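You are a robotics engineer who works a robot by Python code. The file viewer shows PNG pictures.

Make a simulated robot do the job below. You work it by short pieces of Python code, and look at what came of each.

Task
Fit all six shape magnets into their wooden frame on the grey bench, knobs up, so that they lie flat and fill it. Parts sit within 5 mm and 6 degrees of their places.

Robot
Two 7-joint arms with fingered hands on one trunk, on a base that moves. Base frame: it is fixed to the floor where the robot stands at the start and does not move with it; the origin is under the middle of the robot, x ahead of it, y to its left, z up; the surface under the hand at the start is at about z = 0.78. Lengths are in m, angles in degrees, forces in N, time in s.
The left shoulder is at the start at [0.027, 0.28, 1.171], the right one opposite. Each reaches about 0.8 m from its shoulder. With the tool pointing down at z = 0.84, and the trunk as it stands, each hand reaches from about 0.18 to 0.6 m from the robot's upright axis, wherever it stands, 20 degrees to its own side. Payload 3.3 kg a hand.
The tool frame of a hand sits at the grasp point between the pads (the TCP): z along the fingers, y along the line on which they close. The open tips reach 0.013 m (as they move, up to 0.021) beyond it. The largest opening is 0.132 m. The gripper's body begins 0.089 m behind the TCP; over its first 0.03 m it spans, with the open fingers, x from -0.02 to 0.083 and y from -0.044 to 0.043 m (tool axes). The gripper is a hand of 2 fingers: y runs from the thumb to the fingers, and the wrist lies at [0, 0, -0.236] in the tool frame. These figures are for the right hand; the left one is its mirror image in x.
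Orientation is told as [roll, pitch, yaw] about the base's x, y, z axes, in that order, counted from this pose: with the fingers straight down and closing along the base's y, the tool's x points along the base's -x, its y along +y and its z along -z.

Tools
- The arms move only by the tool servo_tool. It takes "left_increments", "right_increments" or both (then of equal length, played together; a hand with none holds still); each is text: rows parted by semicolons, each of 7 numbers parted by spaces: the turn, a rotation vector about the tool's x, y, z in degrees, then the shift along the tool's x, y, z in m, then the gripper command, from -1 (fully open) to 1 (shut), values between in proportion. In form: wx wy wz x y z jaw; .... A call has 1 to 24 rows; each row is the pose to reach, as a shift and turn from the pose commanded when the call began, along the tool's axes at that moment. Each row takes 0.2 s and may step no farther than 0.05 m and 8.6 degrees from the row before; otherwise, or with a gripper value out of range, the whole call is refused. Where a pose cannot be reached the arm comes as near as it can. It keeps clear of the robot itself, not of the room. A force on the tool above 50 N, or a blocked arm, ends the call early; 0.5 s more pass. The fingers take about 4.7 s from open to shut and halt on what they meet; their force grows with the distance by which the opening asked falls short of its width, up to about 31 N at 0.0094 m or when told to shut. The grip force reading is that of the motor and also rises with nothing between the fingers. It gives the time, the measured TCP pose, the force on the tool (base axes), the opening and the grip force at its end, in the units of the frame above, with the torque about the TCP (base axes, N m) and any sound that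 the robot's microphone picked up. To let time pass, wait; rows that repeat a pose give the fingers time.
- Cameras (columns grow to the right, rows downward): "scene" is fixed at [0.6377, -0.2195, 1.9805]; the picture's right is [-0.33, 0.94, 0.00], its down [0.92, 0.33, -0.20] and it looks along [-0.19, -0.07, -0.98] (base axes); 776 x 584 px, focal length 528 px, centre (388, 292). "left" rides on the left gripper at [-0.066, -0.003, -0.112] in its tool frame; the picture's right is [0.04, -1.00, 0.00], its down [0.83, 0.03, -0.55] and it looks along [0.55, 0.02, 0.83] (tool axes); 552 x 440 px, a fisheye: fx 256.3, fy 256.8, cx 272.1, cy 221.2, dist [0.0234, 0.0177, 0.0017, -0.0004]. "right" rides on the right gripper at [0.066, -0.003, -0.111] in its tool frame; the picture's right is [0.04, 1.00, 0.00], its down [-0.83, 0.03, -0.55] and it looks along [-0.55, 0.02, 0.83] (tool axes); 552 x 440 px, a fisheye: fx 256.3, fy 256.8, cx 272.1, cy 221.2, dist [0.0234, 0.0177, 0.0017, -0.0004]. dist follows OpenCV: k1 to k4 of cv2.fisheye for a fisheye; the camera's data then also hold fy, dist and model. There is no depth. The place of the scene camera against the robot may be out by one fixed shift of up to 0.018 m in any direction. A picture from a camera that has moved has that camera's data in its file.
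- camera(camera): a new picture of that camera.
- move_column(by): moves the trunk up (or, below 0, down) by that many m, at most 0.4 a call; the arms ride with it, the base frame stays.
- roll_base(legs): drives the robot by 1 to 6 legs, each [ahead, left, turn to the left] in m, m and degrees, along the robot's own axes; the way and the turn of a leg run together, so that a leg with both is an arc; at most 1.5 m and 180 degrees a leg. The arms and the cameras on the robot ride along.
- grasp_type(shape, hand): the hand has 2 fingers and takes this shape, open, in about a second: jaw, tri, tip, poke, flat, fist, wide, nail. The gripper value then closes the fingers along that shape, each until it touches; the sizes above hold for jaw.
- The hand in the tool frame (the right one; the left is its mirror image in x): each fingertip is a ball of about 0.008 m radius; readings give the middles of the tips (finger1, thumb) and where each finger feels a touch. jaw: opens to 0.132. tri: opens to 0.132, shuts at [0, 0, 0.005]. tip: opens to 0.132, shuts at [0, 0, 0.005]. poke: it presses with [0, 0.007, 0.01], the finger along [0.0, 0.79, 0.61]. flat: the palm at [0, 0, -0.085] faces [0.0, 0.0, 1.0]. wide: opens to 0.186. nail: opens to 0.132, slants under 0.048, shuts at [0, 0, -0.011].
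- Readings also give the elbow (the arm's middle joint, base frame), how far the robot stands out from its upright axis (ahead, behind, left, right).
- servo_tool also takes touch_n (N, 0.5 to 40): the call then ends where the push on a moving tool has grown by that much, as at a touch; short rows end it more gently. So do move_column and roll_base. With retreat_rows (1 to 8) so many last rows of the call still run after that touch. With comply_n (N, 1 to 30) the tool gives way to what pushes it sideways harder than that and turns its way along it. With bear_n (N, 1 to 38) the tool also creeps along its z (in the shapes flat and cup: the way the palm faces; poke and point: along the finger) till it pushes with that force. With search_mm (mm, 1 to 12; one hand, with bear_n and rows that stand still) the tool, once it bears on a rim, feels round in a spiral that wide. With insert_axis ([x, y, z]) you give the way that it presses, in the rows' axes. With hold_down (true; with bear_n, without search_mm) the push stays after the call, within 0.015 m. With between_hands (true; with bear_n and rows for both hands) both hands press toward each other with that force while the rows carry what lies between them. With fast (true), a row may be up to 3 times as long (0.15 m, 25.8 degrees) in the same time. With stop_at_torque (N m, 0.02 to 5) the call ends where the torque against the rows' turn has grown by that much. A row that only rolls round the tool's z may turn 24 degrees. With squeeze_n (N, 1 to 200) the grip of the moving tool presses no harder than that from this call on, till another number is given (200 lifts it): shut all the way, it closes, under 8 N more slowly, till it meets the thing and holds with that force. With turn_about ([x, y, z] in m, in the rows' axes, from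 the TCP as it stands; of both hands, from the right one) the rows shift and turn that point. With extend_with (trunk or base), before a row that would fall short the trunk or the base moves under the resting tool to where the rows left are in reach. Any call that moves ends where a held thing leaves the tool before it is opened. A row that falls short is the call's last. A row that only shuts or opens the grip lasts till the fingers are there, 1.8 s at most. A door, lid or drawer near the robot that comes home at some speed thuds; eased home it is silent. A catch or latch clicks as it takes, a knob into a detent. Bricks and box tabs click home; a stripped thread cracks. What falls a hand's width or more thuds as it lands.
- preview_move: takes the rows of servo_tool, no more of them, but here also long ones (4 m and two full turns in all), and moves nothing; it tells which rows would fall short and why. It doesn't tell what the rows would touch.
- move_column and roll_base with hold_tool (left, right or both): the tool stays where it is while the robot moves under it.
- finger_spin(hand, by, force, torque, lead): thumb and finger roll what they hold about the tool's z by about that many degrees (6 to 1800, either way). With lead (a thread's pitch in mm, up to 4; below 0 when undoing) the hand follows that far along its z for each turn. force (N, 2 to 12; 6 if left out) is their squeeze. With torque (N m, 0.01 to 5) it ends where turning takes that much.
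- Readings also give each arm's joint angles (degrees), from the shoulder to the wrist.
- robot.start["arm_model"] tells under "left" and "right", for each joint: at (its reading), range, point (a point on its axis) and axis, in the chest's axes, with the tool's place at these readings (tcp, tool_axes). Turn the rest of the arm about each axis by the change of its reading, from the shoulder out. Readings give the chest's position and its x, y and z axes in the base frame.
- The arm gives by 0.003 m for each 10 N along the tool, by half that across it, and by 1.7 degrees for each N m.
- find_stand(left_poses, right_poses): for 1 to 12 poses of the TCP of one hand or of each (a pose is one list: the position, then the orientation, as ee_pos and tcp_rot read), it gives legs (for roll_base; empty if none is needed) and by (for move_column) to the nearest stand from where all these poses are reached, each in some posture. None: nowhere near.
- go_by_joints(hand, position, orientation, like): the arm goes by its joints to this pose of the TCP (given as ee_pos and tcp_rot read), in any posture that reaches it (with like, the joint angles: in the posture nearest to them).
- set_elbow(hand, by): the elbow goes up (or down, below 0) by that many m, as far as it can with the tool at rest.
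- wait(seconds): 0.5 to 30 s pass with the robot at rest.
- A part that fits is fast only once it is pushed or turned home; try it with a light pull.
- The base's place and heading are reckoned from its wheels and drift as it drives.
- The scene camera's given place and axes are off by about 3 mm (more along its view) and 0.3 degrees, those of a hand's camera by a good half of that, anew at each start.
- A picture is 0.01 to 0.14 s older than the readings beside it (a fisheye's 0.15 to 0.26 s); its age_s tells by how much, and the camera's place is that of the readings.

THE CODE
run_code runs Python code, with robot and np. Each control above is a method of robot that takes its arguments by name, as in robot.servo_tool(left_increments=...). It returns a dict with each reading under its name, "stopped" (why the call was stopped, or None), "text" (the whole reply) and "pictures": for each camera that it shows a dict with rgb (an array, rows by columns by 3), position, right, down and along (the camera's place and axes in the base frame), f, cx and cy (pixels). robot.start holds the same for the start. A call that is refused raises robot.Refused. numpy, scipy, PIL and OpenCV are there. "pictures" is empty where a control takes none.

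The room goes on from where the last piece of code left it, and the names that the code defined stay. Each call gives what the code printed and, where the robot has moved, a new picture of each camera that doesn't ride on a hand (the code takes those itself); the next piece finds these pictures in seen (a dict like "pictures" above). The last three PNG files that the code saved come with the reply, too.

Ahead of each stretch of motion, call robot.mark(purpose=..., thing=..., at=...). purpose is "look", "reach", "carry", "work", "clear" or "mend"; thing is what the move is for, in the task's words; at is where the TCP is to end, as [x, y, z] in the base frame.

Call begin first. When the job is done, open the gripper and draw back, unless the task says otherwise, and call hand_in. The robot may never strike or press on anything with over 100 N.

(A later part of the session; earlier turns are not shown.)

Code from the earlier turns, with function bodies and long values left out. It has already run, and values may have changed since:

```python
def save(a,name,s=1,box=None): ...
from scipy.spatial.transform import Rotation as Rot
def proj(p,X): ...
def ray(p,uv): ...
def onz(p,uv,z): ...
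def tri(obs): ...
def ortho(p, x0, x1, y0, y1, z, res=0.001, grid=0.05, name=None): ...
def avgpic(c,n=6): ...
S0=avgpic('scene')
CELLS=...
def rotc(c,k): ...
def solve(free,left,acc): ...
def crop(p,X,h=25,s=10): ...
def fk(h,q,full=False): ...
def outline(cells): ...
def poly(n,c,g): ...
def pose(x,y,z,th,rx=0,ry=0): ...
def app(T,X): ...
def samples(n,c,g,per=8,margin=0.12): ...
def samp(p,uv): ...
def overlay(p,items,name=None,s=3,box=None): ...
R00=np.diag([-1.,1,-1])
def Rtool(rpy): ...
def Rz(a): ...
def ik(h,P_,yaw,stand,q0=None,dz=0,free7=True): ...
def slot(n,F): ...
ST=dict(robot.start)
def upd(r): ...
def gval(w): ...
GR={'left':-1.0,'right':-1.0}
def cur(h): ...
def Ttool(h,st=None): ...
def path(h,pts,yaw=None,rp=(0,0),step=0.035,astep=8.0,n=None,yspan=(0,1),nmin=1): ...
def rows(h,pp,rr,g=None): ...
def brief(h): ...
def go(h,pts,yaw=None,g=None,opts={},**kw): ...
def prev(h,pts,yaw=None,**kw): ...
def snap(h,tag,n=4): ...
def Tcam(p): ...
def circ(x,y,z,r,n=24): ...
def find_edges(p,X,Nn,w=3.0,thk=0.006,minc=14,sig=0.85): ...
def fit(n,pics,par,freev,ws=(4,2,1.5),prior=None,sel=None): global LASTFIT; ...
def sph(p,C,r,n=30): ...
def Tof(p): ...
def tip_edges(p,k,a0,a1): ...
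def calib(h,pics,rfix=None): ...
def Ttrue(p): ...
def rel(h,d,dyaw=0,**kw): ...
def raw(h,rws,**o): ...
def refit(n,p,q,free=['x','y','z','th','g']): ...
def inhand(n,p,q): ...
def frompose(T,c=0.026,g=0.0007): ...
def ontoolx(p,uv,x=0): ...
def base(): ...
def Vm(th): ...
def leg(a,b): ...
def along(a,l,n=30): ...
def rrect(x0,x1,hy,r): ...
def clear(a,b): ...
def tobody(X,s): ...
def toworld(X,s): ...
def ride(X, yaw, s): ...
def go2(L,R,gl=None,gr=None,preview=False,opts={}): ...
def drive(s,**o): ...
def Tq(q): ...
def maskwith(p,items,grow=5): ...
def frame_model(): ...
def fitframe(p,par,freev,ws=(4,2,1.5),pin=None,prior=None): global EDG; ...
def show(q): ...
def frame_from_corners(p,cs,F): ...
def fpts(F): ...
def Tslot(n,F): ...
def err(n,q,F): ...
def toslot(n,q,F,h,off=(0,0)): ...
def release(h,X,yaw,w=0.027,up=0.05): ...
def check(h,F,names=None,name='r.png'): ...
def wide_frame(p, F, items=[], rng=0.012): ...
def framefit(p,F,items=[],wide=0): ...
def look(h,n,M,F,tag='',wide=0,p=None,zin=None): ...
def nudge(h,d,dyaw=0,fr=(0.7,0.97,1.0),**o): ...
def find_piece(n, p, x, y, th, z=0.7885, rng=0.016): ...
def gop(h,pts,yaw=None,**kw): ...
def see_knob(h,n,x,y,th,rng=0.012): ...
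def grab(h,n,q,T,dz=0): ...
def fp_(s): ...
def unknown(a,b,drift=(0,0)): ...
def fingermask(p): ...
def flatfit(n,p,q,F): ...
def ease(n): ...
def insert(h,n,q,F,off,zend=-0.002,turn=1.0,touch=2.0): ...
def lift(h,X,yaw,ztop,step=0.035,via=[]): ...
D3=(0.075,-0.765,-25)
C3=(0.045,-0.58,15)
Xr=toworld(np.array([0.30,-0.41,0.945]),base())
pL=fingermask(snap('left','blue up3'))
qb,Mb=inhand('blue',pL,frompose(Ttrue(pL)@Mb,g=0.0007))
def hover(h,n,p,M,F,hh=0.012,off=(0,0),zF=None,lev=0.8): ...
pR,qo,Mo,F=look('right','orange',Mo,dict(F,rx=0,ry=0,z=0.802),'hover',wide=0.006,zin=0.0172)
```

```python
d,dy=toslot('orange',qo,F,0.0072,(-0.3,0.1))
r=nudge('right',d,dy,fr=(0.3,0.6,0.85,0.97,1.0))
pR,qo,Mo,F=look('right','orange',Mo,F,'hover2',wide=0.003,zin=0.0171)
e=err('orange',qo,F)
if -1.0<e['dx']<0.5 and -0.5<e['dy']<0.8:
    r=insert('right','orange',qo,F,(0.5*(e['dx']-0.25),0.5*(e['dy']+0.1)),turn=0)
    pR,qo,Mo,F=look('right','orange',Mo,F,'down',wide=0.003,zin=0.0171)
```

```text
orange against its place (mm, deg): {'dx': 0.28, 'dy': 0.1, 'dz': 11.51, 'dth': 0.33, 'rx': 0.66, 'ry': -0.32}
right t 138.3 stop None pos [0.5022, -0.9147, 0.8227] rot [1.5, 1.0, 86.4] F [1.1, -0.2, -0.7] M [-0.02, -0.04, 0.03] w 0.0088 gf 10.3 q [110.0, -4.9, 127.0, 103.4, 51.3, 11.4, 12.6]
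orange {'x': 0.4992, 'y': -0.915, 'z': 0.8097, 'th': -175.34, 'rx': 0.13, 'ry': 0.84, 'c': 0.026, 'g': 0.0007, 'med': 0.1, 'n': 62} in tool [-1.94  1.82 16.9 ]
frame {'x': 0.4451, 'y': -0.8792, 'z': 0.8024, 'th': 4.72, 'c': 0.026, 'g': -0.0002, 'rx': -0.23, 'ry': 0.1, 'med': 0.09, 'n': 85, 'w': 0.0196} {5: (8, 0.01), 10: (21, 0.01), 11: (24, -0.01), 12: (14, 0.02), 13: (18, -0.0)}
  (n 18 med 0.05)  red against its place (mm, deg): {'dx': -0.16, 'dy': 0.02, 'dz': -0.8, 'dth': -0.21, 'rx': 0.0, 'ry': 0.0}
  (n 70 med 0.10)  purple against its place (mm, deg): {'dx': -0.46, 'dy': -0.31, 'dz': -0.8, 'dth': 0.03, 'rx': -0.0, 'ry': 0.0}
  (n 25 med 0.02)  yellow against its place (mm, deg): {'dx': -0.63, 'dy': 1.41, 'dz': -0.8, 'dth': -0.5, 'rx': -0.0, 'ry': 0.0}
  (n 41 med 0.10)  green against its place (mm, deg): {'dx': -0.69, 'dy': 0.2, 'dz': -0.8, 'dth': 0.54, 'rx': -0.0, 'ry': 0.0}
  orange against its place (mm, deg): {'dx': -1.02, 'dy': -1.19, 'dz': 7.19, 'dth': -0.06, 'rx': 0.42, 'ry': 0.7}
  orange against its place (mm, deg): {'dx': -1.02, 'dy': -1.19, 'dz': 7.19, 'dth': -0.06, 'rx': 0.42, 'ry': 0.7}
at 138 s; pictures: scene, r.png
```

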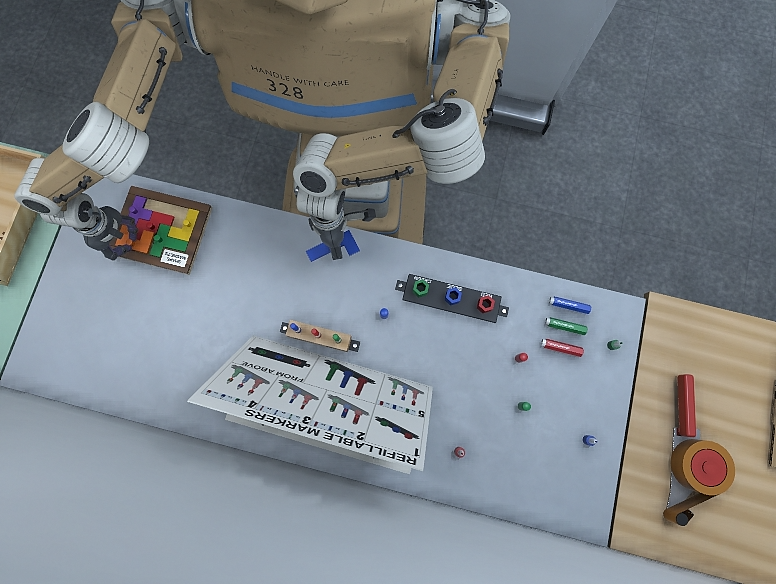

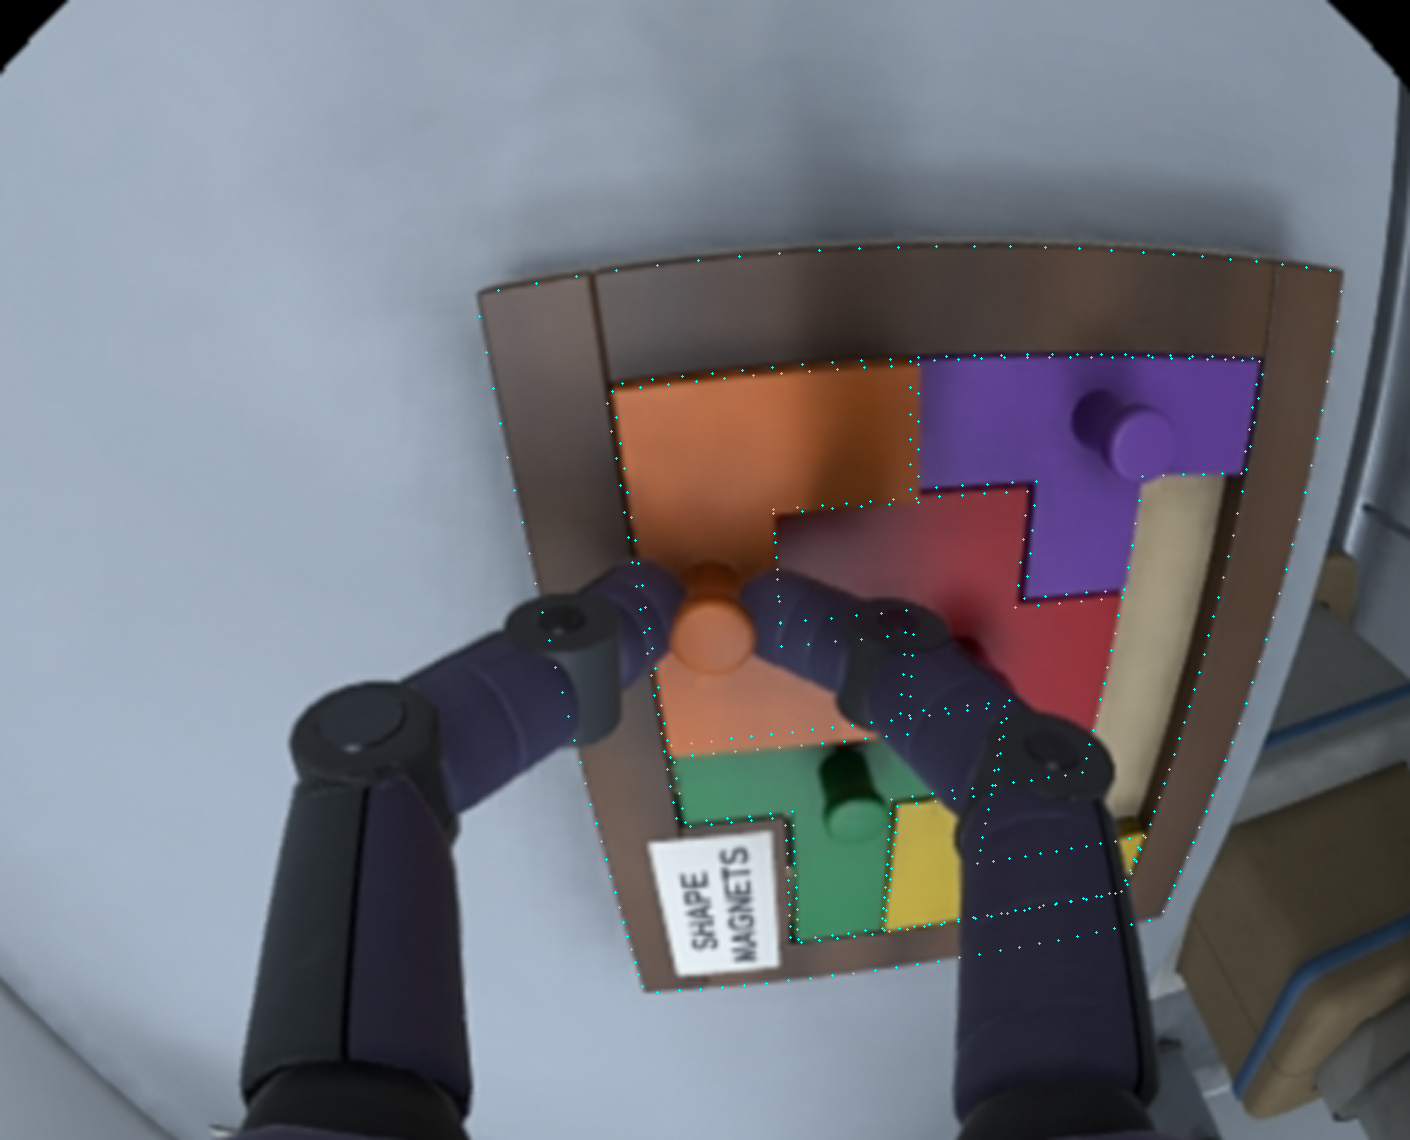

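```python
def insert(h,n,q,F,off,zend=-0.0022,turn=1.0,touch=2.0):
    d,dy=toslot(n,q,F,zend,off); p0,r0=cur(h); dz=d[2]
    zs=[-0.0001,-0.0005,-0.0013]
    while zs[-1]>dz+0.0016: zs.append(zs[-1]-0.0013)
    zs.append(dz); fr=[1]*len(zs)
    pp=np.array([p0+[d[0]*f,d[1]*f,z] for f,z in zip(fr,zs)]); rr=np.array([r0+[0,0,dy*turn*f] for f in fr])
    r=upd(robot.servo_tool(**{h+'_increments':rows(h,pp,rr)},touch_n=touch)); print(len(zs),'rows'); brief(h); return r
r=insert('right','orange',qo,F,(-0.5,0.05),turn=0)
pR,qo,Mo,F=look('right','orange',Mo,F,'down',wide=0.003,zin=0.0170)
```

```text
orange against its place (mm, deg): {'dx': -1.02, 'dy': -1.19, 'dz': 7.19, 'dth': -0.06, 'rx': 0.42, 'ry': 0.7}
10 rows
right t 140.9 stop stopped in row 10 (right hand): the force on the tool changed by as much as was asked; the commanded pose now lies on the row's line, as far along as the tool got pos [0.5017, -0.9138, 0.8142] rot [1.4, 0.9, 86.2] F [0.1, -1.0, 0.0] M [0.0, -0.02, 0.0] w 0.0083 gf 10.4 q [108.8, -4.8, 127.5, 102.7, 51.0, 10.6, 13.1]
orange {'x': 0.4991, 'y': -0.9135, 'z': 0.8014, 'th': -175.42, 'rx': -0.28, 'ry': 0.81, 'c': 0.026, 'g': 0.0007, 'med': 0.09, 'n': 62} in tool [-1.86  1.9  16.7 ]
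frame {'x': 0.4448, 'y': -0.8789, 'z': 0.8018, 'th': 4.75, 'c': 0.026, 'g': -0.0002, 'rx': -0.25, 'ry': 0.15, 'med': 0.09, 'n': 86, 'w': 0.0196} {5: (9, -0.09), 10: (21, -0.01), 11: (23, -0.01), 12: (13, 0.04), 13: (20, -0.08)}
  (n 17 med 0.04)  red against its place (mm, deg): {'dx': -0.16, 'dy': -0.19, 'dz': -0.8, 'dth': -0.45, 'rx': -0.0, 'ry': 0.0}
  (n 71 med 0.10)  purple against its place (mm, deg): {'dx': -0.5, 'dy': -0.25, 'dz': -0.8, 'dth': 0.03, 'rx': 0.0, 'ry': 0.0}
  (n 25 med 0.08)  yellow against its place (mm, deg): {'dx': -0.69, 'dy': 1.31, 'dz': -0.8, 'dth': -0.24, 'rx': 0.0, 'ry': 0.0}
  (n 42 med 0.10)  green against its place (mm, deg): {'dx': -0.74, 'dy': 0.39, 'dz': -0.8, 'dth': 0.41, 'rx': 0.0, 'ry': 0.0}
  orange against its place (mm, deg): {'dx': -0.67, 'dy': 0.02, 'dz': -0.43, 'dth': -0.16, 'rx': 0.02, 'ry': 0.67}
at 141 s; pictures: scene, r.png
```

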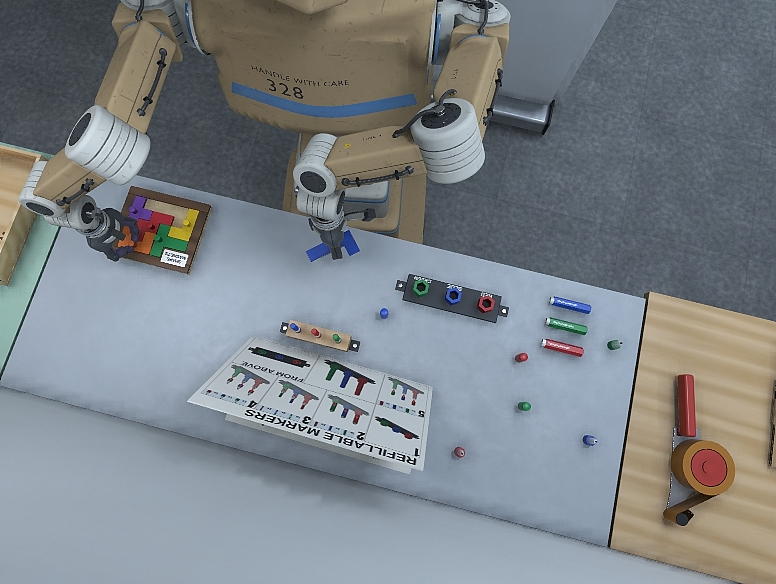

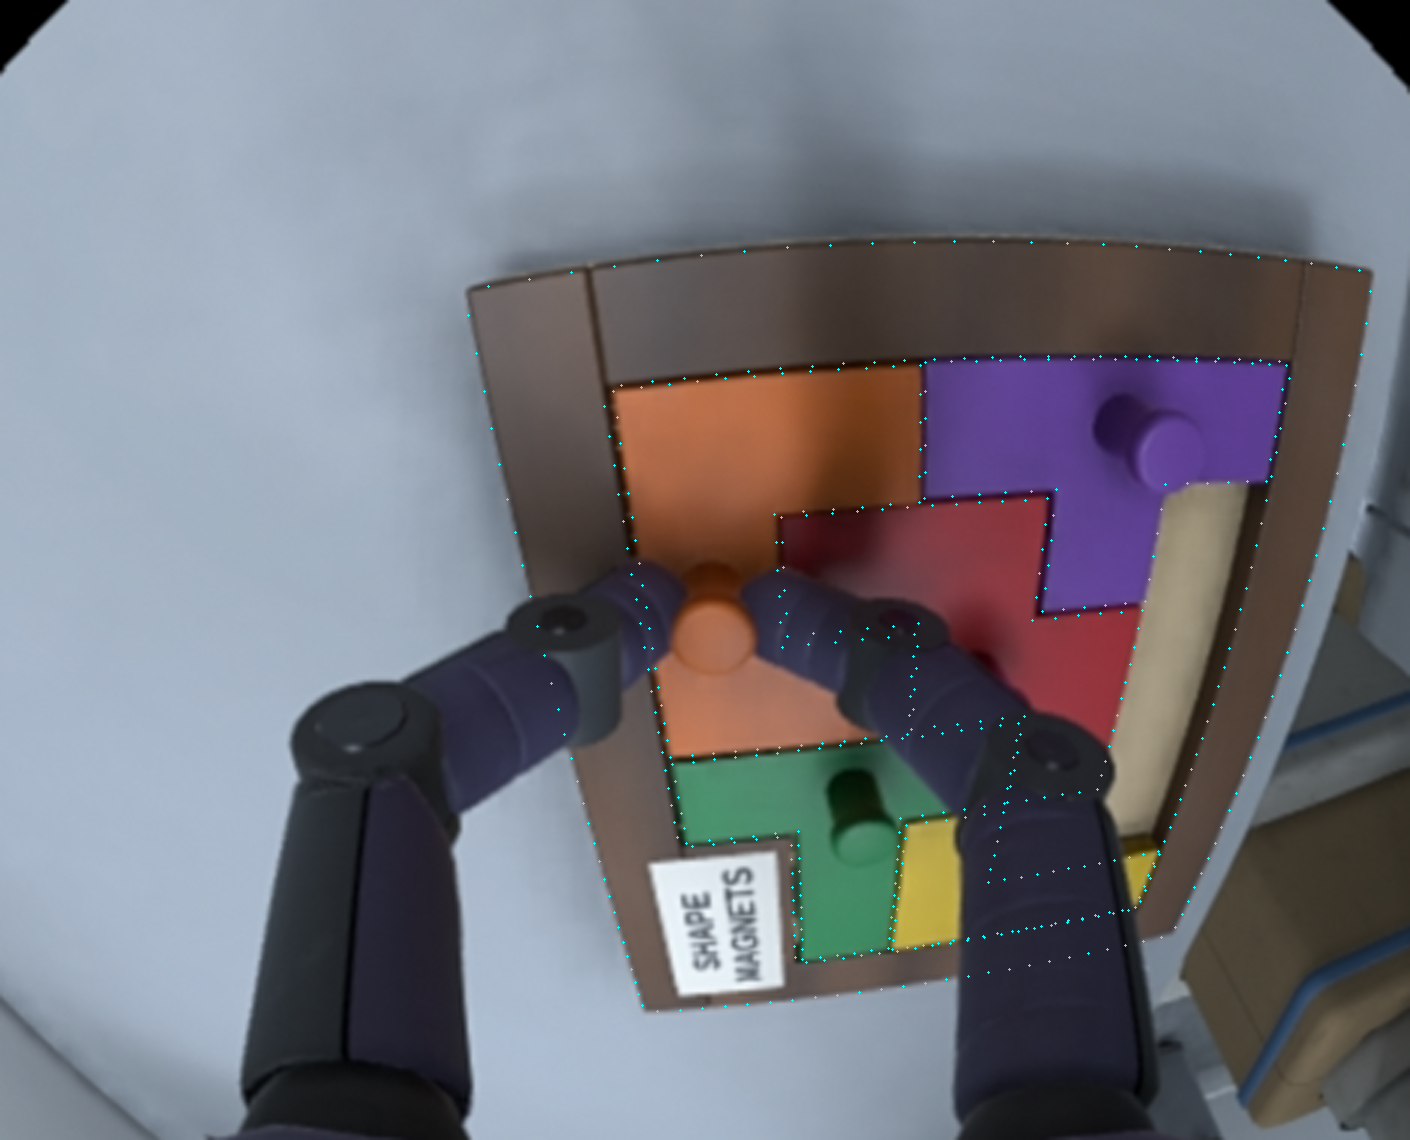

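```python
X=toworld(np.array([0.315,-0.39,0.93]),base())
robot.mark(purpose='clear',thing='orange shape magnet',at=X.tolist())
r=release('right',X,cur('right')[1][2]); assert r is not None and not r['stopped']; DONE=['red','purple','yellow','green','orange']
pR,F=check('right',F,name='c.png')
D3=(0.073,-0.76,-25); print(clear(base(),D3),unknown(base(),D3,(0,0.012)))
for h in ('left','right'):
    b=tobody(cur(h)[0],base()); print(np.array([toworld(b,s) for s in along(base(),leg(base(),D3),6)]).round(3).tolist())
robot.mark(purpose='carry',thing='blue shape magnet',at=[0.393,-0.872,0.814])
r=drive(D3)
pL,qb,Mb,F=look('left','blue',Mb,dict(F,z=0.8005,rx=0,ry=0),'over frame',wide=0.018,zin=0.0155)
```

```text
right t 144.7 stop None pos [0.4502, -0.8737, 0.9301] rot [0.3, 0.2, 86.3] F [-0.5, 0.2, -0.4] M [-0.04, -0.03, -0.01] w 0.0271 gf 0.1 q [132.1, -16.7, 125.3, 125.4, 50.8, 19.8, 5.3]
frame {'x': 0.444, 'y': -0.881, 'z': 0.8025, 'th': 4.76, 'c': 0.026, 'g': -0.0002, 'rx': -0.24, 'ry': -0.46, 'med': 0.1, 'n': 98, 'w': 0.0196}
  n 82 med 0.1  red against its place (mm, deg): {'dx': 0.47, 'dy': -0.48, 'dz': -0.81, 'dth': -0.27, 'rx': -0.0, 'ry': -0.0}
  n 80 med 0.2  purple against its place (mm, deg): {'dx': 0.49, 'dy': 0.48, 'dz': -0.8, 'dth': 0.11, 'rx': -0.0, 'ry': -0.0}
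  n 58 med 0.11  yellow against its place (mm, deg): {'dx': 0.03, 'dy': 0.62, 'dz': -0.8, 'dth': -0.0, 'rx': -0.0, 'ry': -0.0}
  n 80 med 0.1  green against its place (mm, deg): {'dx': -0.54, 'dy': 0.17, 'dz': -0.8, 'dth': 0.04, 'rx': 0.0, 'ry': -0.0}
  n 91 med 0.2  orange against its place (mm, deg): {'dx': -0.26, 'dy': -0.15, 'dz': -0.8, 'dth': -0.02, 'rx': -0.0, 'ry': -0.0}
{'col': 0.087, 'grey': 0.053, 'part': 0.229, 'foot': 0.152, 'legL': 0.468, 'legR': 0.089} 0.0
[[0.367, -0.457, 0.913], [0.396, -0.537, 0.913], [0.414, -0.62, 0.913], [0.42, -0.705, 0.913], [0.415, -0.79, 0.913], [0.397, -0.874, 0.913]]
[[0.45, -0.874, 0.93], [0.421, -0.961, 0.93], [0.38, -1.044, 0.93], [0.327, -1.12, 0.93], [0.265, -1.188, 0.93], [0.194, -1.247, 0.93]]
leg [  0.045  -0.184 -39.8  ] -> [  0.0779  -0.7663 -24.3   ] None
left t 147.9 stop None pos [0.4027, -0.8757, 0.9132] rot [-0.3, -0.1, 80.2] F [0.1, -0.1, -0.8] M [0.03, 0.03, 0.02] w 0.0086 gf 10.0 q [117.4, -5.2, -110.6, 97.2, -64.3, 22.0, 27.4]
right t 147.9 stop None pos [0.2026, -1.2507, 0.9302] rot [0.3, 0.1, 47.0] F [-0.9, 0.4, 0.2] M [0.02, 0.0, 0.05] w 0.0271 gf 0.0 q [136.2, -13.8, 131.2, 125.8, 43.6, 20.5, 4.2]
blue {'x': 0.4, 'y': -0.8761, 'z': 0.8988, 'th': -83.26, 'rx': 1.37, 'ry': -2.43, 'c': 0.026, 'g': 0.0008, 'med': 0.11, 'n': 71} in tool [ 1.02  0.31 15.42]
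frame {'x': 0.4443, 'y': -0.8821, 'z': 0.801, 'th': 4.84, 'c': 0.026, 'g': -0.0002, 'rx': 0.21, 'ry': -0.01, 'med': 0.1, 'n': 69, 'w': 0.0196} {5: (2, 0.15), 10: (2, 0.09), 11: (30, 0.0), 12: (25, -0.04), 13: (10, 0.04)}
  (n 34 med 0.18)  red against its place (mm, deg): {'dx': 0.15, 'dy': -1.4, 'dz': -0.79, 'dth': -1.81, 'rx': 0.0, 'ry': 0.0}
  (n 10 med 0.02)  purple against its place (mm, deg): {'dx': -0.26, 'dy': -1.38, 'dz': -0.79, 'dth': -0.29, 'rx': 0.0, 'ry': -0.0}
  (n 67 med 0.11)  yellow against its place (mm, deg): {'dx': -0.05, 'dy': -0.05, 'dz': -0.8, 'dth': -0.53, 'rx': -0.0, 'ry': -0.0}
  (n 72 med 0.10)  green against its place (mm, deg): {'dx': -0.54, 'dy': -0.24, 'dz': -0.8, 'dth': -0.11, 'rx': 0.0, 'ry': -0.0}
  (n 78 med 0.10)  orange against its place (mm, deg): {'dx': -0.22, 'dy': -1.27, 'dz': -0.8, 'dth': -0.17, 'rx': 0.0, 'ry': -0.0}
  blue against its place (mm, deg): {'dx': 8.45, 'dy': -2.91, 'dz': 97.83, 'dth': 1.9, 'rx': 0.95, 'ry': -2.51}
at 148 s; pictures: scene, c.png, r.png
```

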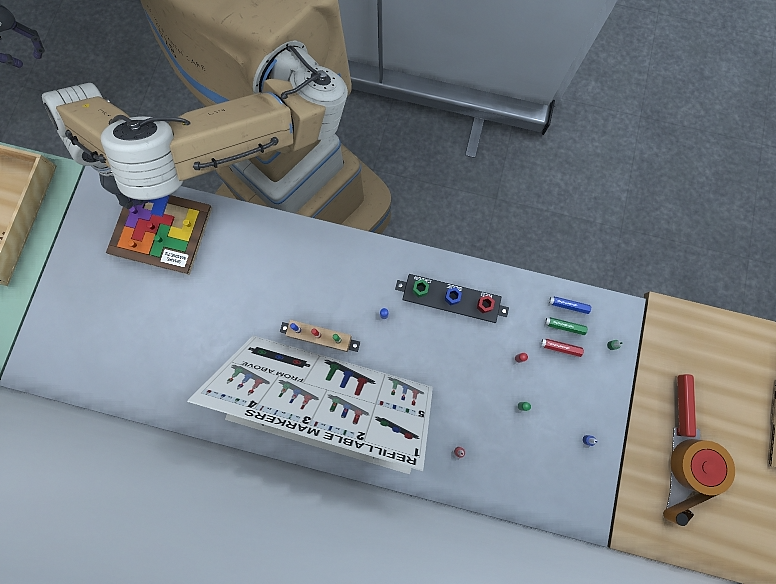

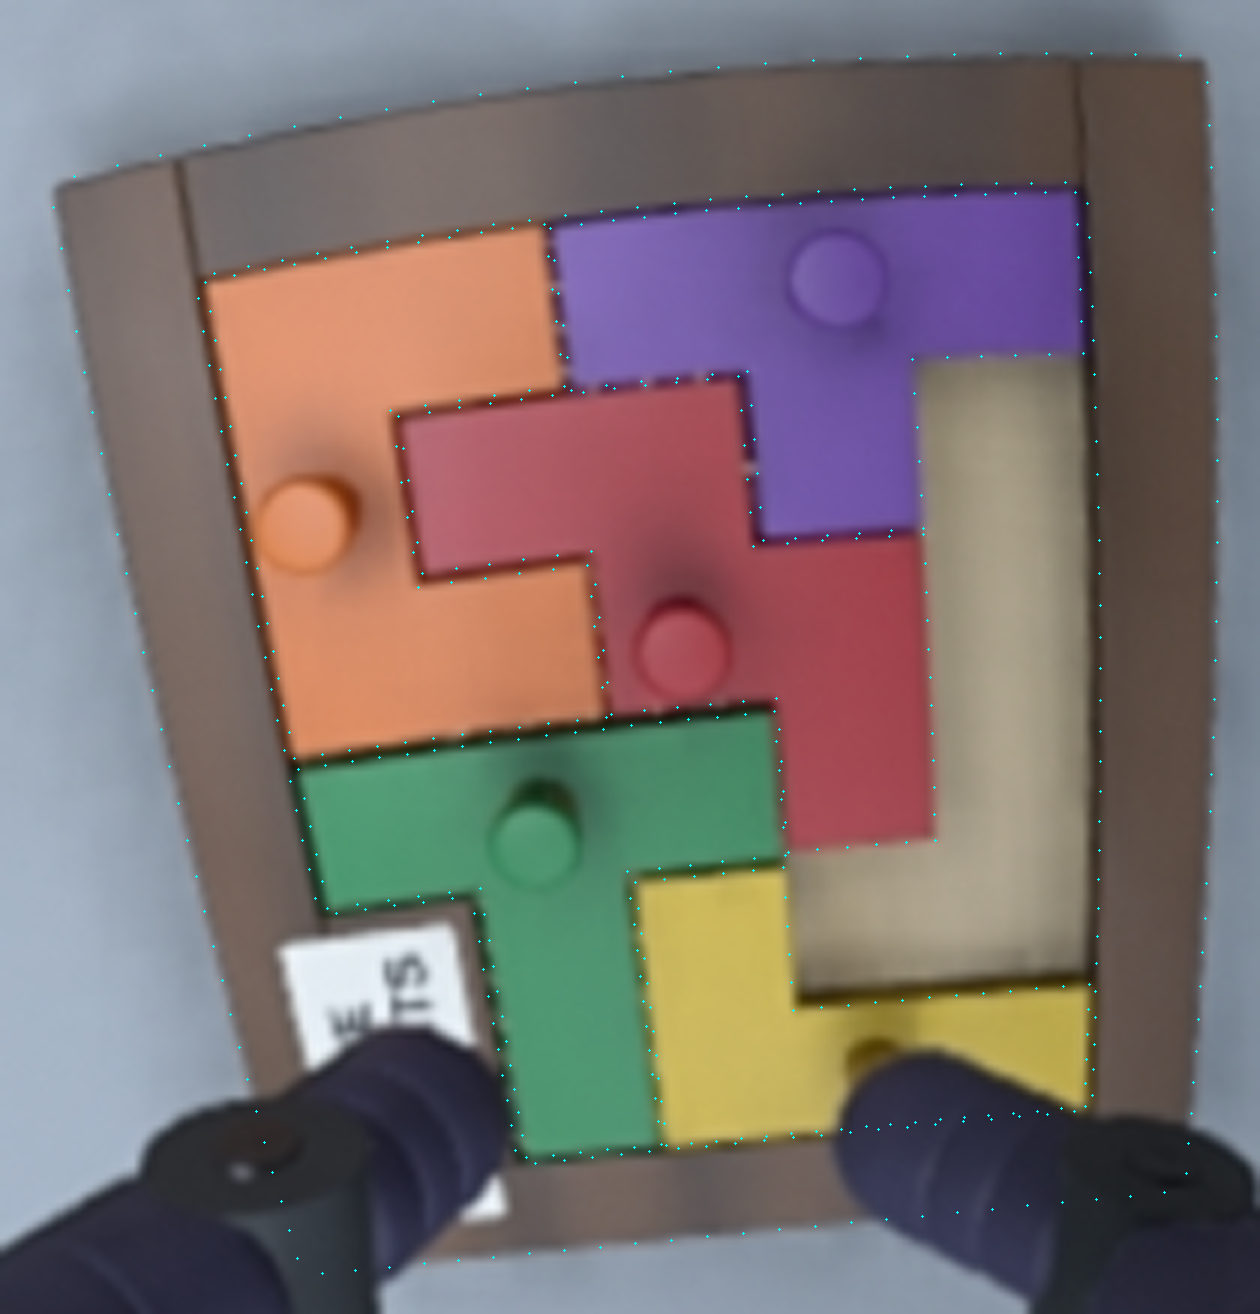

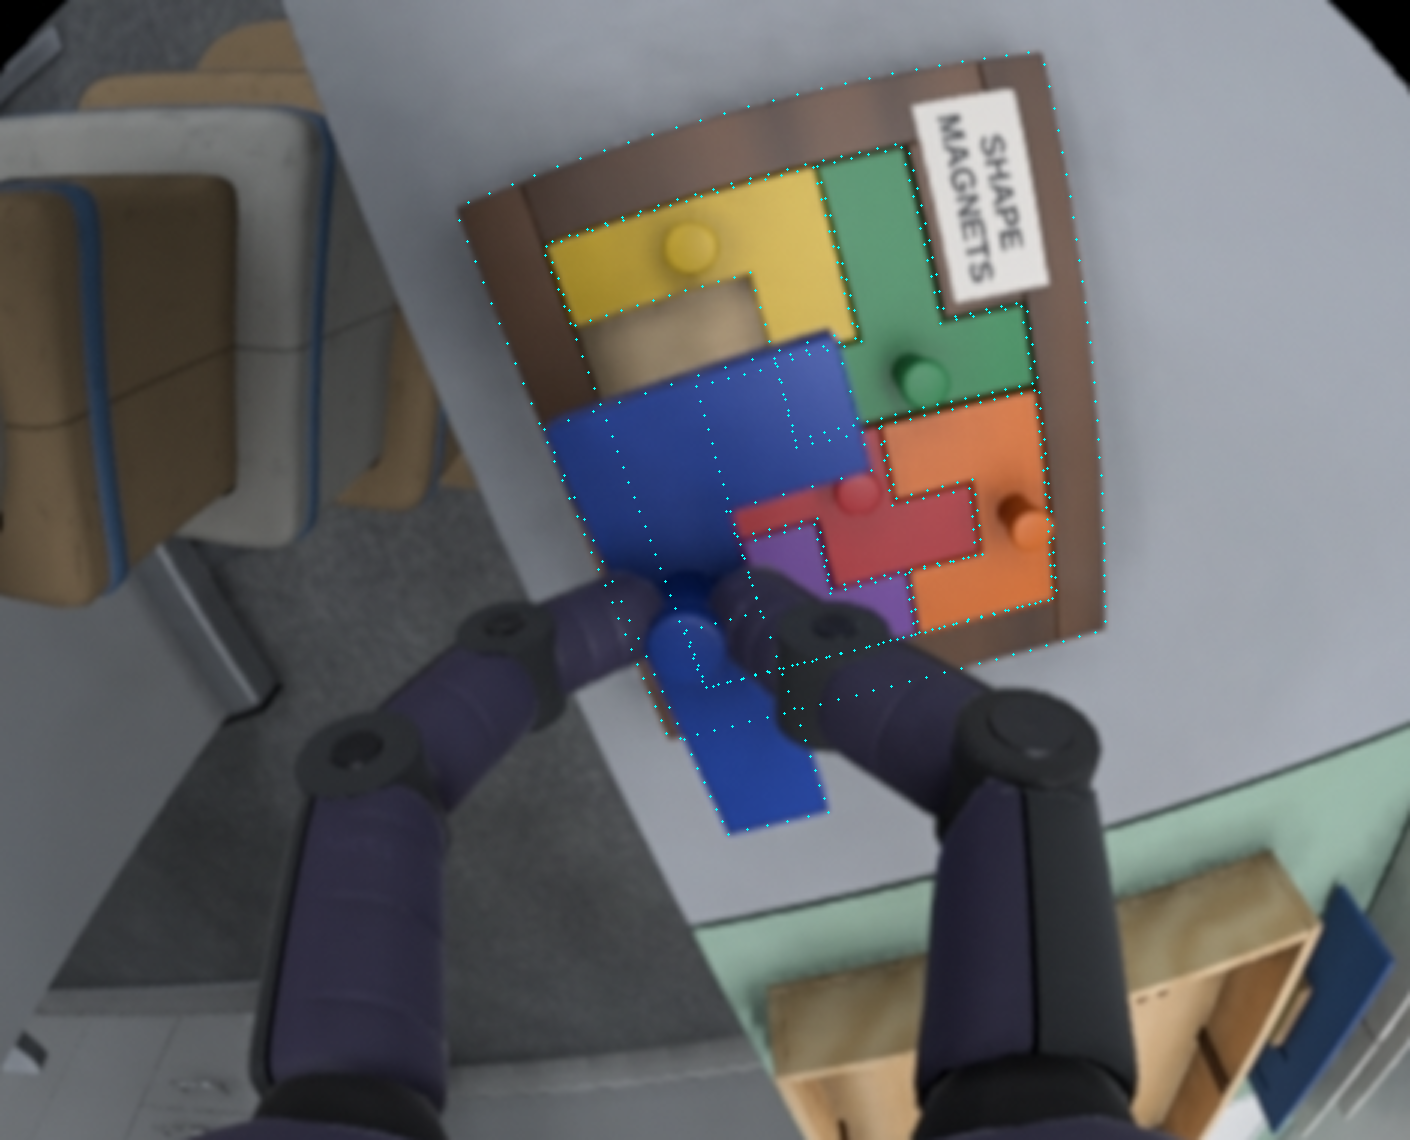

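```python
r=hover('left','blue',pL,Mb,F,0.0105,(0.2,-0.2),zF=0.8005,lev=0.85)
pL,qb,Mb,F=look('left','blue',Mb,dict(F,rx=0,ry=0,z=0.8005),'hover',wide=0.006,zin=0.0155)
```

```text
to [ 0.3949 -0.873   0.8253] [ 1.53  1.39 78.41]
left t 149.5 stop None pos [0.3951, -0.8722, 0.8257] rot [1.4, 1.7, 78.3] F [-0.6, 0.3, -0.2] M [-0.01, -0.01, 0.0] w 0.0086 gf 9.8 q [105.0, -6.0, -117.1, 95.5, -58.4, 10.9, 24.1]
blue {'x': 0.393, 'y': -0.8747, 'z': 0.8125, 'th': -85.3, 'rx': 0.23, 'ry': 0.13, 'c': 0.026, 'g': 0.0007, 'med': 0.12, 'n': 69} in tool [ 1.23  0.25 15.4 ]
frame {'x': 0.4458, 'y': -0.8829, 'z': 0.7994, 'th': 4.68, 'c': 0.026, 'g': -0.0002, 'rx': 0.07, 'ry': -0.17, 'med': 0.07, 'n': 77, 'w': 0.0196} {10: (11, 0.08), 11: (29, -0.0), 12: (14, 0.11), 13: (23, 0.01)}
  (n 3 med 0.00)  red against its place (mm, deg): {'dx': 2.08, 'dy': 47.96, 'dz': -0.85, 'dth': 5.64, 'rx': -0.0, 'ry': 0.0}
  (n 0 med nan)  purple against its place (mm, deg): {'dx': -142.58, 'dy': -11.07, 'dz': -0.35, 'dth': -4.23, 'rx': 0.0, 'ry': -0.0}
  (n 63 med 0.10)  yellow against its place (mm, deg): {'dx': 0.13, 'dy': -0.08, 'dz': -0.8, 'dth': -0.38, 'rx': -0.0, 'ry': 0.0}
  (n 87 med 0.10)  green against its place (mm, deg): {'dx': 0.06, 'dy': -0.75, 'dz': -0.8, 'dth': 0.06, 'rx': -0.0, 'ry': -0.0}
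  (n 46 med 0.02)  orange against its place (mm, deg): {'dx': 0.38, 'dy': -1.55, 'dz': -0.8, 'dth': 0.03, 'rx': 0.0, 'ry': -0.0}
  blue against its place (mm, deg): {'dx': 0.07, 'dy': -0.56, 'dz': 13.3, 'dth': 0.01, 'rx': 0.18, 'ry': 0.29}
at 150 s; pictures: scene, r.png
```

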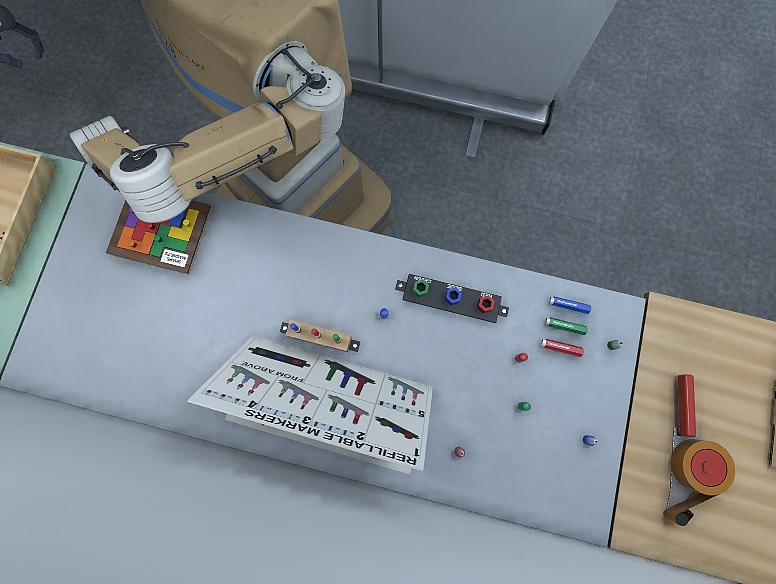

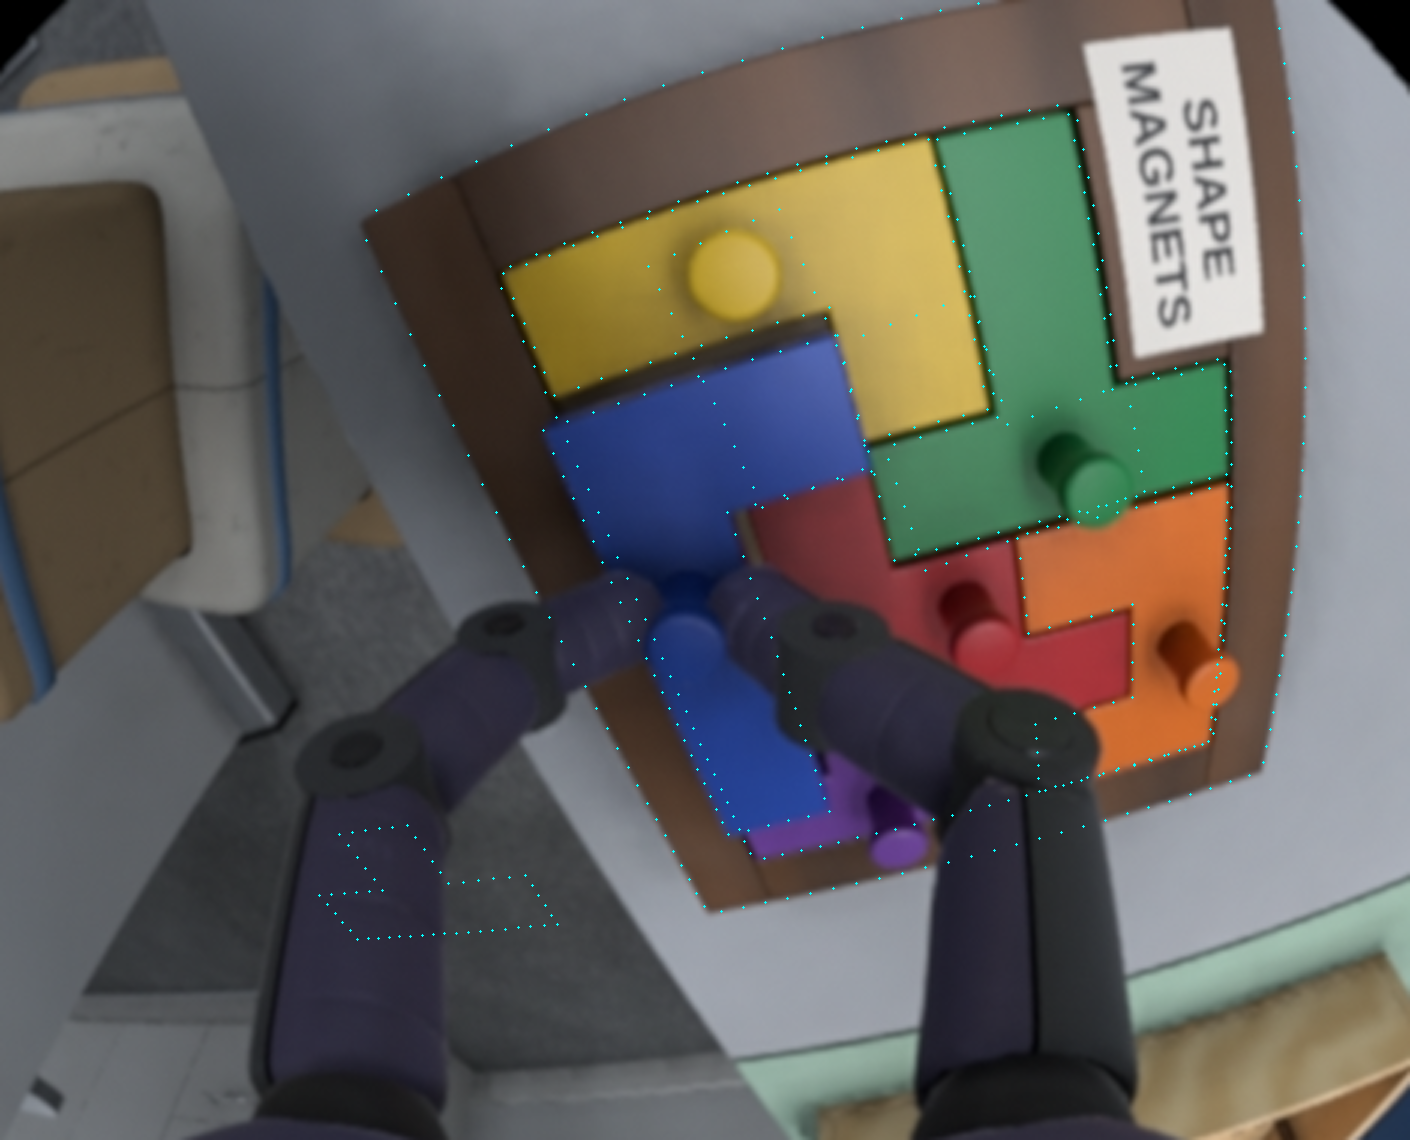

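```python
import warnings; warnings.filterwarnings('ignore')
d,dy=toslot('blue',qb,F,0.0075,(0.3,-0.5))
r=nudge('left',d,0,fr=(0.3,0.6,0.85,0.97,1.0))
pL,qb,Mb,F=look('left','blue',Mb,F,'hover2',wide=0.003,zin=0.0155)
e=err('blue',qb,F)
if -0.7<e['dx']<1.3 and -1.5<e['dy']<0.5 and abs(e['dth'])<0.5:
    r=insert('left','blue',qb,F,(0.3*e['dx']+0.7*0.3,0.3*e['dy']-0.7*0.5),turn=0.5,zend=-0.002)
    pL,qb,Mb,F=look('left','blue',Mb,F,'down',wide=0.003,zin=0.0154)
```

```text
blue against its place (mm, deg): {'dx': 0.07, 'dy': -0.56, 'dz': 13.3, 'dth': 0.01, 'rx': 0.18, 'ry': 0.29}
left t 151.6 stop None pos [0.3949, -0.8731, 0.8194] rot [1.4, 1.5, 78.3] F [-0.9, -0.7, -0.2] M [-0.04, 0.01, 0.05] w 0.0086 gf 9.8 q [104.1, -6.3, -117.7, 94.8, -58.1, 10.3, 23.6]
blue {'x': 0.3939, 'y': -0.8752, 'z': 0.8066, 'th': -85.26, 'rx': 0.34, 'ry': 0.73, 'c': 0.026, 'g': 0.0007, 'med': 0.12, 'n': 71} in tool [ 1.38  0.18 15.51]
frame {'x': 0.446, 'y': -0.8826, 'z': 0.8013, 'th': 4.74, 'c': 0.026, 'g': -0.0002, 'rx': 0.21, 'ry': -0.26, 'med': 0.09, 'n': 76, 'w': 0.0196} {10: (12, 0.11), 11: (28, -0.0), 12: (13, 0.15), 13: (23, 0.01)}
  (n 1 med 0.00)  red against its place (mm, deg): {'dx': 0.22, 'dy': -17.99, 'dz': -0.74, 'dth': -0.38, 'rx': -0.0, 'ry': -0.0}
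  (n 16 med 0.09)  purple against its place (mm, deg): {'dx': 0.24, 'dy': -1.81, 'dz': -0.8, 'dth': -0.51, 'rx': -0.0, 'ry': -0.0}
  (n 55 med 0.11)  yellow against its place (mm, deg): {'dx': 0.21, 'dy': 0.03, 'dz': -0.8, 'dth': -0.42, 'rx': 0.0, 'ry': -0.0}
  (n 89 med 0.10)  green against its place (mm, deg): {'dx': 0.13, 'dy': -0.67, 'dz': -0.8, 'dth': -0.0, 'rx': 0.0, 'ry': 0.0}
  (n 38 med 0.08)  orange against its place (mm, deg): {'dx': 0.48, 'dy': -1.46, 'dz': -0.8, 'dth': 0.07, 'rx': -0.0, 'ry': -0.0}
  blue against its place (mm, deg): {'dx': 0.71, 'dy': -1.4, 'dz': 5.45, 'dth': -0.0, 'rx': 0.21, 'ry': 0.98}
  blue against its place (mm, deg): {'dx': 0.71, 'dy': -1.4, 'dz': 5.45, 'dth': -0.0, 'rx': 0.21, 'ry': 0.98}
  blue against its place (mm, deg): {'dx': 0.71, 'dy': -1.4, 'dz': 5.45, 'dth': -0.0, 'rx': 0.21, 'ry': 0.98}
8 rows
left t 153.8 stop stopped in row 8 (left hand): the force on the tool changed by as much as was asked; the commanded pose now lies on the row's line, as far along as the tool got pos [0.3958, -0.8721, 0.8144] rot [1.4, 1.5, 78.3] F [0.2, 0.3, 0.7] M [-0.02, -0.03, 0.02] w 0.0088 gf 10.3 q [103.3, -6.5, -118.2, 94.3, -57.8, 9.7, 23.3]
blue {'x': 0.3923, 'y': -0.8745, 'z': 0.8008, 'th': -85.22, 'rx': 0.28, 'ry': 0.15, 'c': 0.026, 'g': 0.0007, 'med': 0.09, 'n': 71} in tool [ 1.37  0.43 15.57]
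frame {'x': 0.4444, 'y': -0.882, 'z': 0.8015, 'th': 4.74, 'c': 0.026, 'g': -0.0002, 'rx': 0.04, 'ry': -0.16, 'med': 0.09, 'n': 75, 'w': 0.0196} {10: (11, 0.09), 11: (28, -0.01), 12: (13, 0.05), 13: (23, 0.02)}
  (n 1 med 0.00)  red against its place (mm, deg): {'dx': 1.14, 'dy': -24.63, 'dz': -0.79, 'dth': 0.06, 'rx': -0.0, 'ry': -0.0}
  (n 19 med 0.10)  purple against its place (mm, deg): {'dx': 0.24, 'dy': -1.79, 'dz': -0.8, 'dth': -0.25, 'rx': 0.0, 'ry': -0.0}
  (n 56 med 0.11)  yellow against its place (mm, deg): {'dx': 0.28, 'dy': 0.02, 'dz': -0.8, 'dth': -0.32, 'rx': 0.0, 'ry': -0.0}
  (n 88 med 0.15)  green against its place (mm, deg): {'dx': 0.23, 'dy': -0.59, 'dz': -0.8, 'dth': 0.08, 'rx': 0.0, 'ry': -0.0}
  (n 31 med 0.09)  orange against its place (mm, deg): {'dx': 0.53, 'dy': -1.44, 'dz': -0.8, 'dth': 0.05, 'rx': 0.0, 'ry': -0.0}
  blue against its place (mm, deg): {'dx': 0.77, 'dy': -1.19, 'dz': -0.63, 'dth': 0.03, 'rx': 0.27, 'ry': 0.29}
at 154 s; pictures: scene, r.png
```

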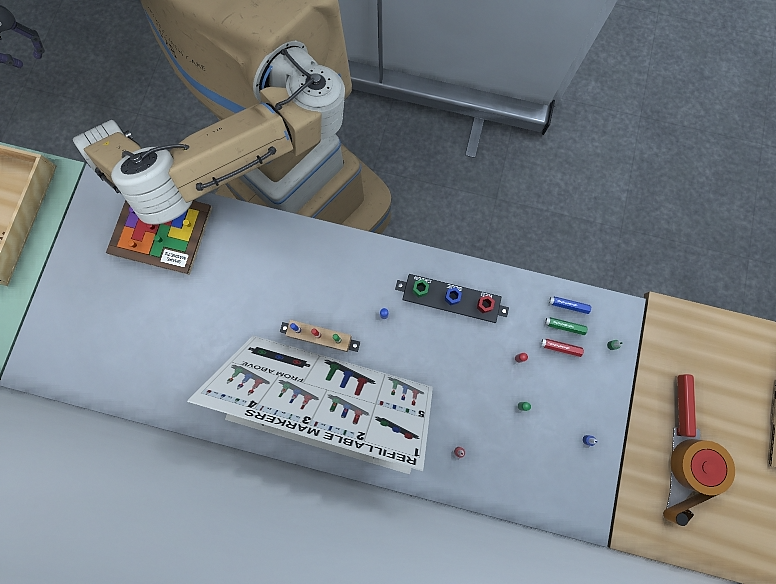

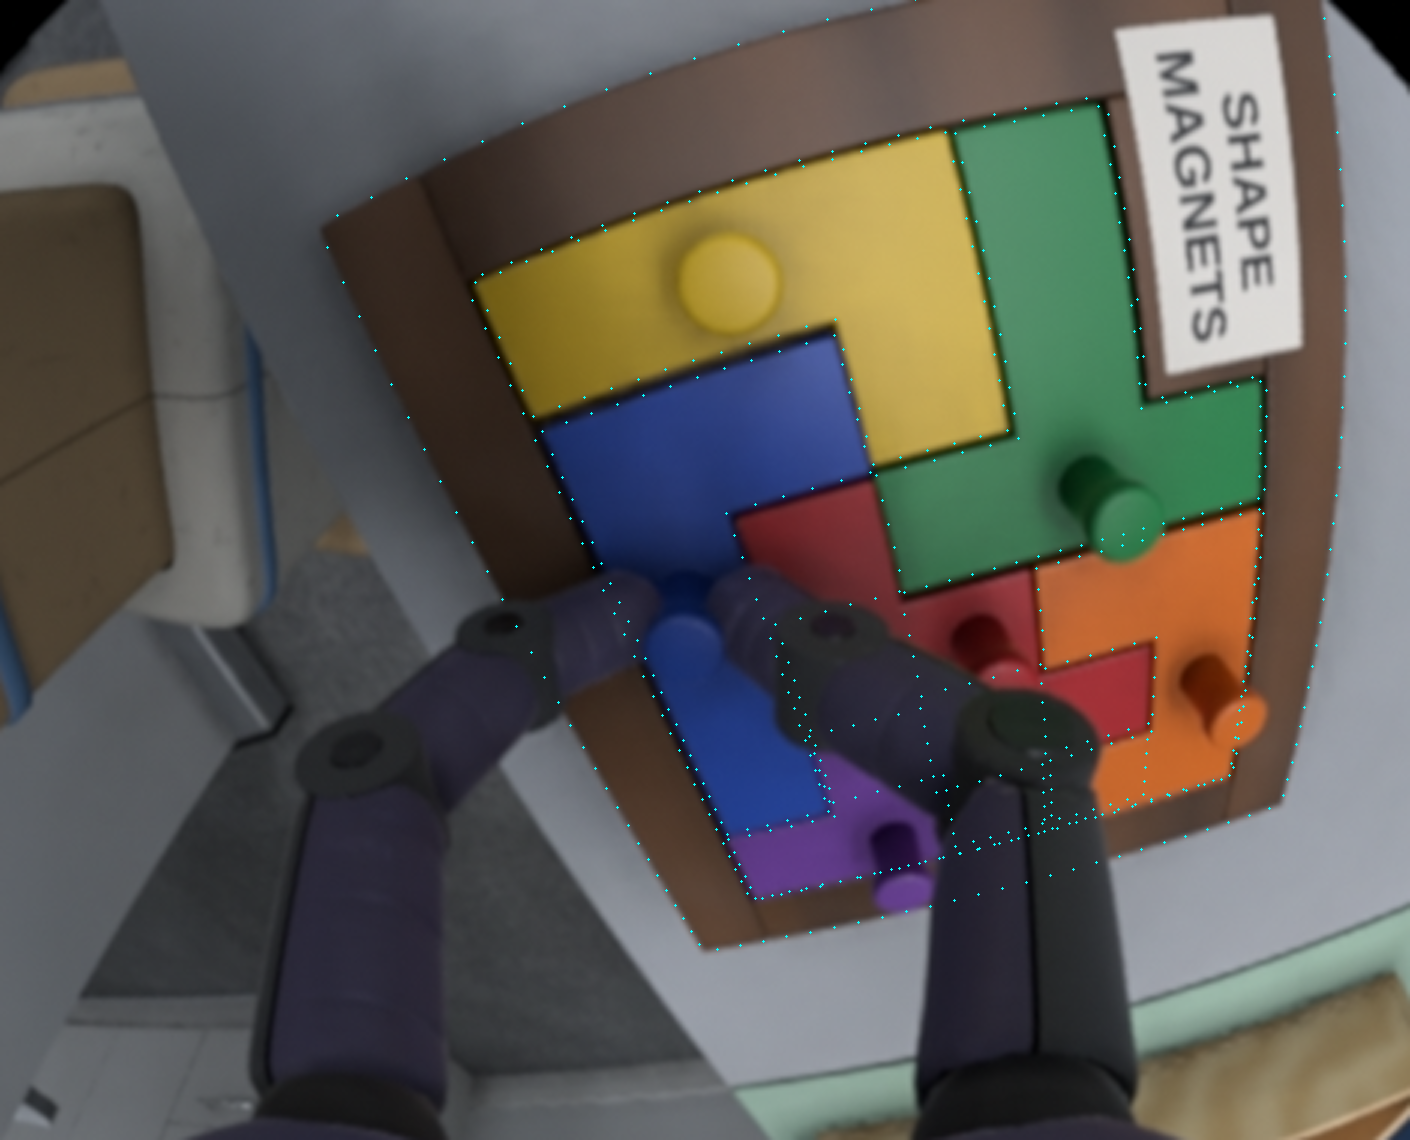

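```python
X=np.array([0.44,-0.74,0.98]); robot.mark(purpose='clear',thing='blue shape magnet',at=X.tolist())
p0,r0=cur('left'); pp,rr=path('left',[p0+[0,0,0.12],X],88,yspan=(0.3,1),step=0.025)
pp=np.vstack([p0,p0+[0,0,0.003],pp]); rr=np.vstack([r0,r0,rr]); g=np.where(pp[:,2]>0.885,-1,gval(0.027))
a=dict(left_increments=rows('left',pp,rr,g)); t=robot.preview_move(**a)['text']; assert t.startswith('every row is in reach'),t
r=upd(robot.servo_tool(**a)); GR['left']=-1; brief('left'); DONE=list(CELLS)
pL,F=check('left',F,name='c.png')
for n in DONE:
    q=fit(n,[pL],frompose(Tslot(n,F)@pose(0,0,-0.0008,0),g=0.0007),['x','y','z','th'],ws=(2,1.5)); err(n,q,F)
S1=avgpic('scene'); ortho(S1,0.15,0.9,-1.05,0.5,0.78,name='o.png')
df=np.abs(S1['rgb']*S0['rgb'][330:560,20:600].mean()/S1['rgb'][330:560,20:600].mean()-S0['rgb']).max(2); save(np.clip(df*3,0,255),'d.png',1.5)
```

```text
left t 157.9 stop None pos [0.4402, -0.7404, 0.9807] rot [0.1, 0.1, 88.0] F [0.4, -1.0, 0.8] M [0.0, -0.01, 0.01] w 0.1309 gf 0.1 q [126.6, 23.4, -105.7, 122.1, -71.7, 26.0, 30.9]
frame {'x': 0.4454, 'y': -0.8808, 'z': 0.8003, 'th': 4.63, 'c': 0.026, 'g': -0.0002, 'rx': 0.76, 'ry': 0.03, 'med': 0.1, 'n': 108, 'w': 0.0196}
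  n 77 med 0.19  yellow against its place (mm, deg): {'dx': -0.23, 'dy': 0.73, 'dz': -0.81, 'dth': -0.26, 'rx': 0.0, 'ry': -0.0}
  n 91 med 0.2  orange against its place (mm, deg): {'dx': -0.29, 'dy': -1.47, 'dz': -0.78, 'dth': -0.02, 'rx': 0.0, 'ry': -0.0}
  n 61 med 0.09  purple against its place (mm, deg): {'dx': 0.16, 'dy': -1.7, 'dz': -0.78, 'dth': -0.11, 'rx': 0.0, 'ry': -0.0}
  n 91 med 0.1  blue against its place (mm, deg): {'dx': -0.67, 'dy': -0.84, 'dz': -0.79, 'dth': -0.4, 'rx': 0.0, 'ry': -0.0}
  n 83 med 0.12  green against its place (mm, deg): {'dx': -0.72, 'dy': 0.19, 'dz': -0.8, 'dth': 0.51, 'rx': 0.0, 'ry': -0.0}
  n 82 med 0.29  red against its place (mm, deg): {'dx': 0.03, 'dy': -1.64, 'dz': -0.78, 'dth': 0.3, 'rx': 0.0, 'ry': 0.0}
  yellow against its place (mm, deg): {'dx': -0.31, 'dy': 0.39, 'dz': -1.37, 'dth': -0.23, 'rx': 0.0, 'ry': -0.0}
  orange against its place (mm, deg): {'dx': -0.39, 'dy': -1.09, 'dz': -0.25, 'dth': 0.03, 'rx': 0.0, 'ry': -0.0}
  purple against its place (mm, deg): {'dx': -0.15, 'dy': -3.63, 'dz': -2.8, 'dth': -0.2, 'rx': 0.0, 'ry': -0.0}
  blue against its place (mm, deg): {'dx': -1.31, 'dy': -2.9, 'dz': -3.7, 'dth': -0.46, 'rx': 0.0, 'ry': 0.0}
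  green against its place (mm, deg): {'dx': -0.6, 'dy': -1.14, 'dz': -2.96, 'dth': 0.51, 'rx': 0.0, 'ry': -0.0}
  red against its place (mm, deg): {'dx': 0.55, 'dy': 0.92, 'dz': 2.82, 'dth': 0.37, 'rx': 0.0, 'ry': 0.0}
at 158 s; pictures: scene, c.png, o.png, d.png
```

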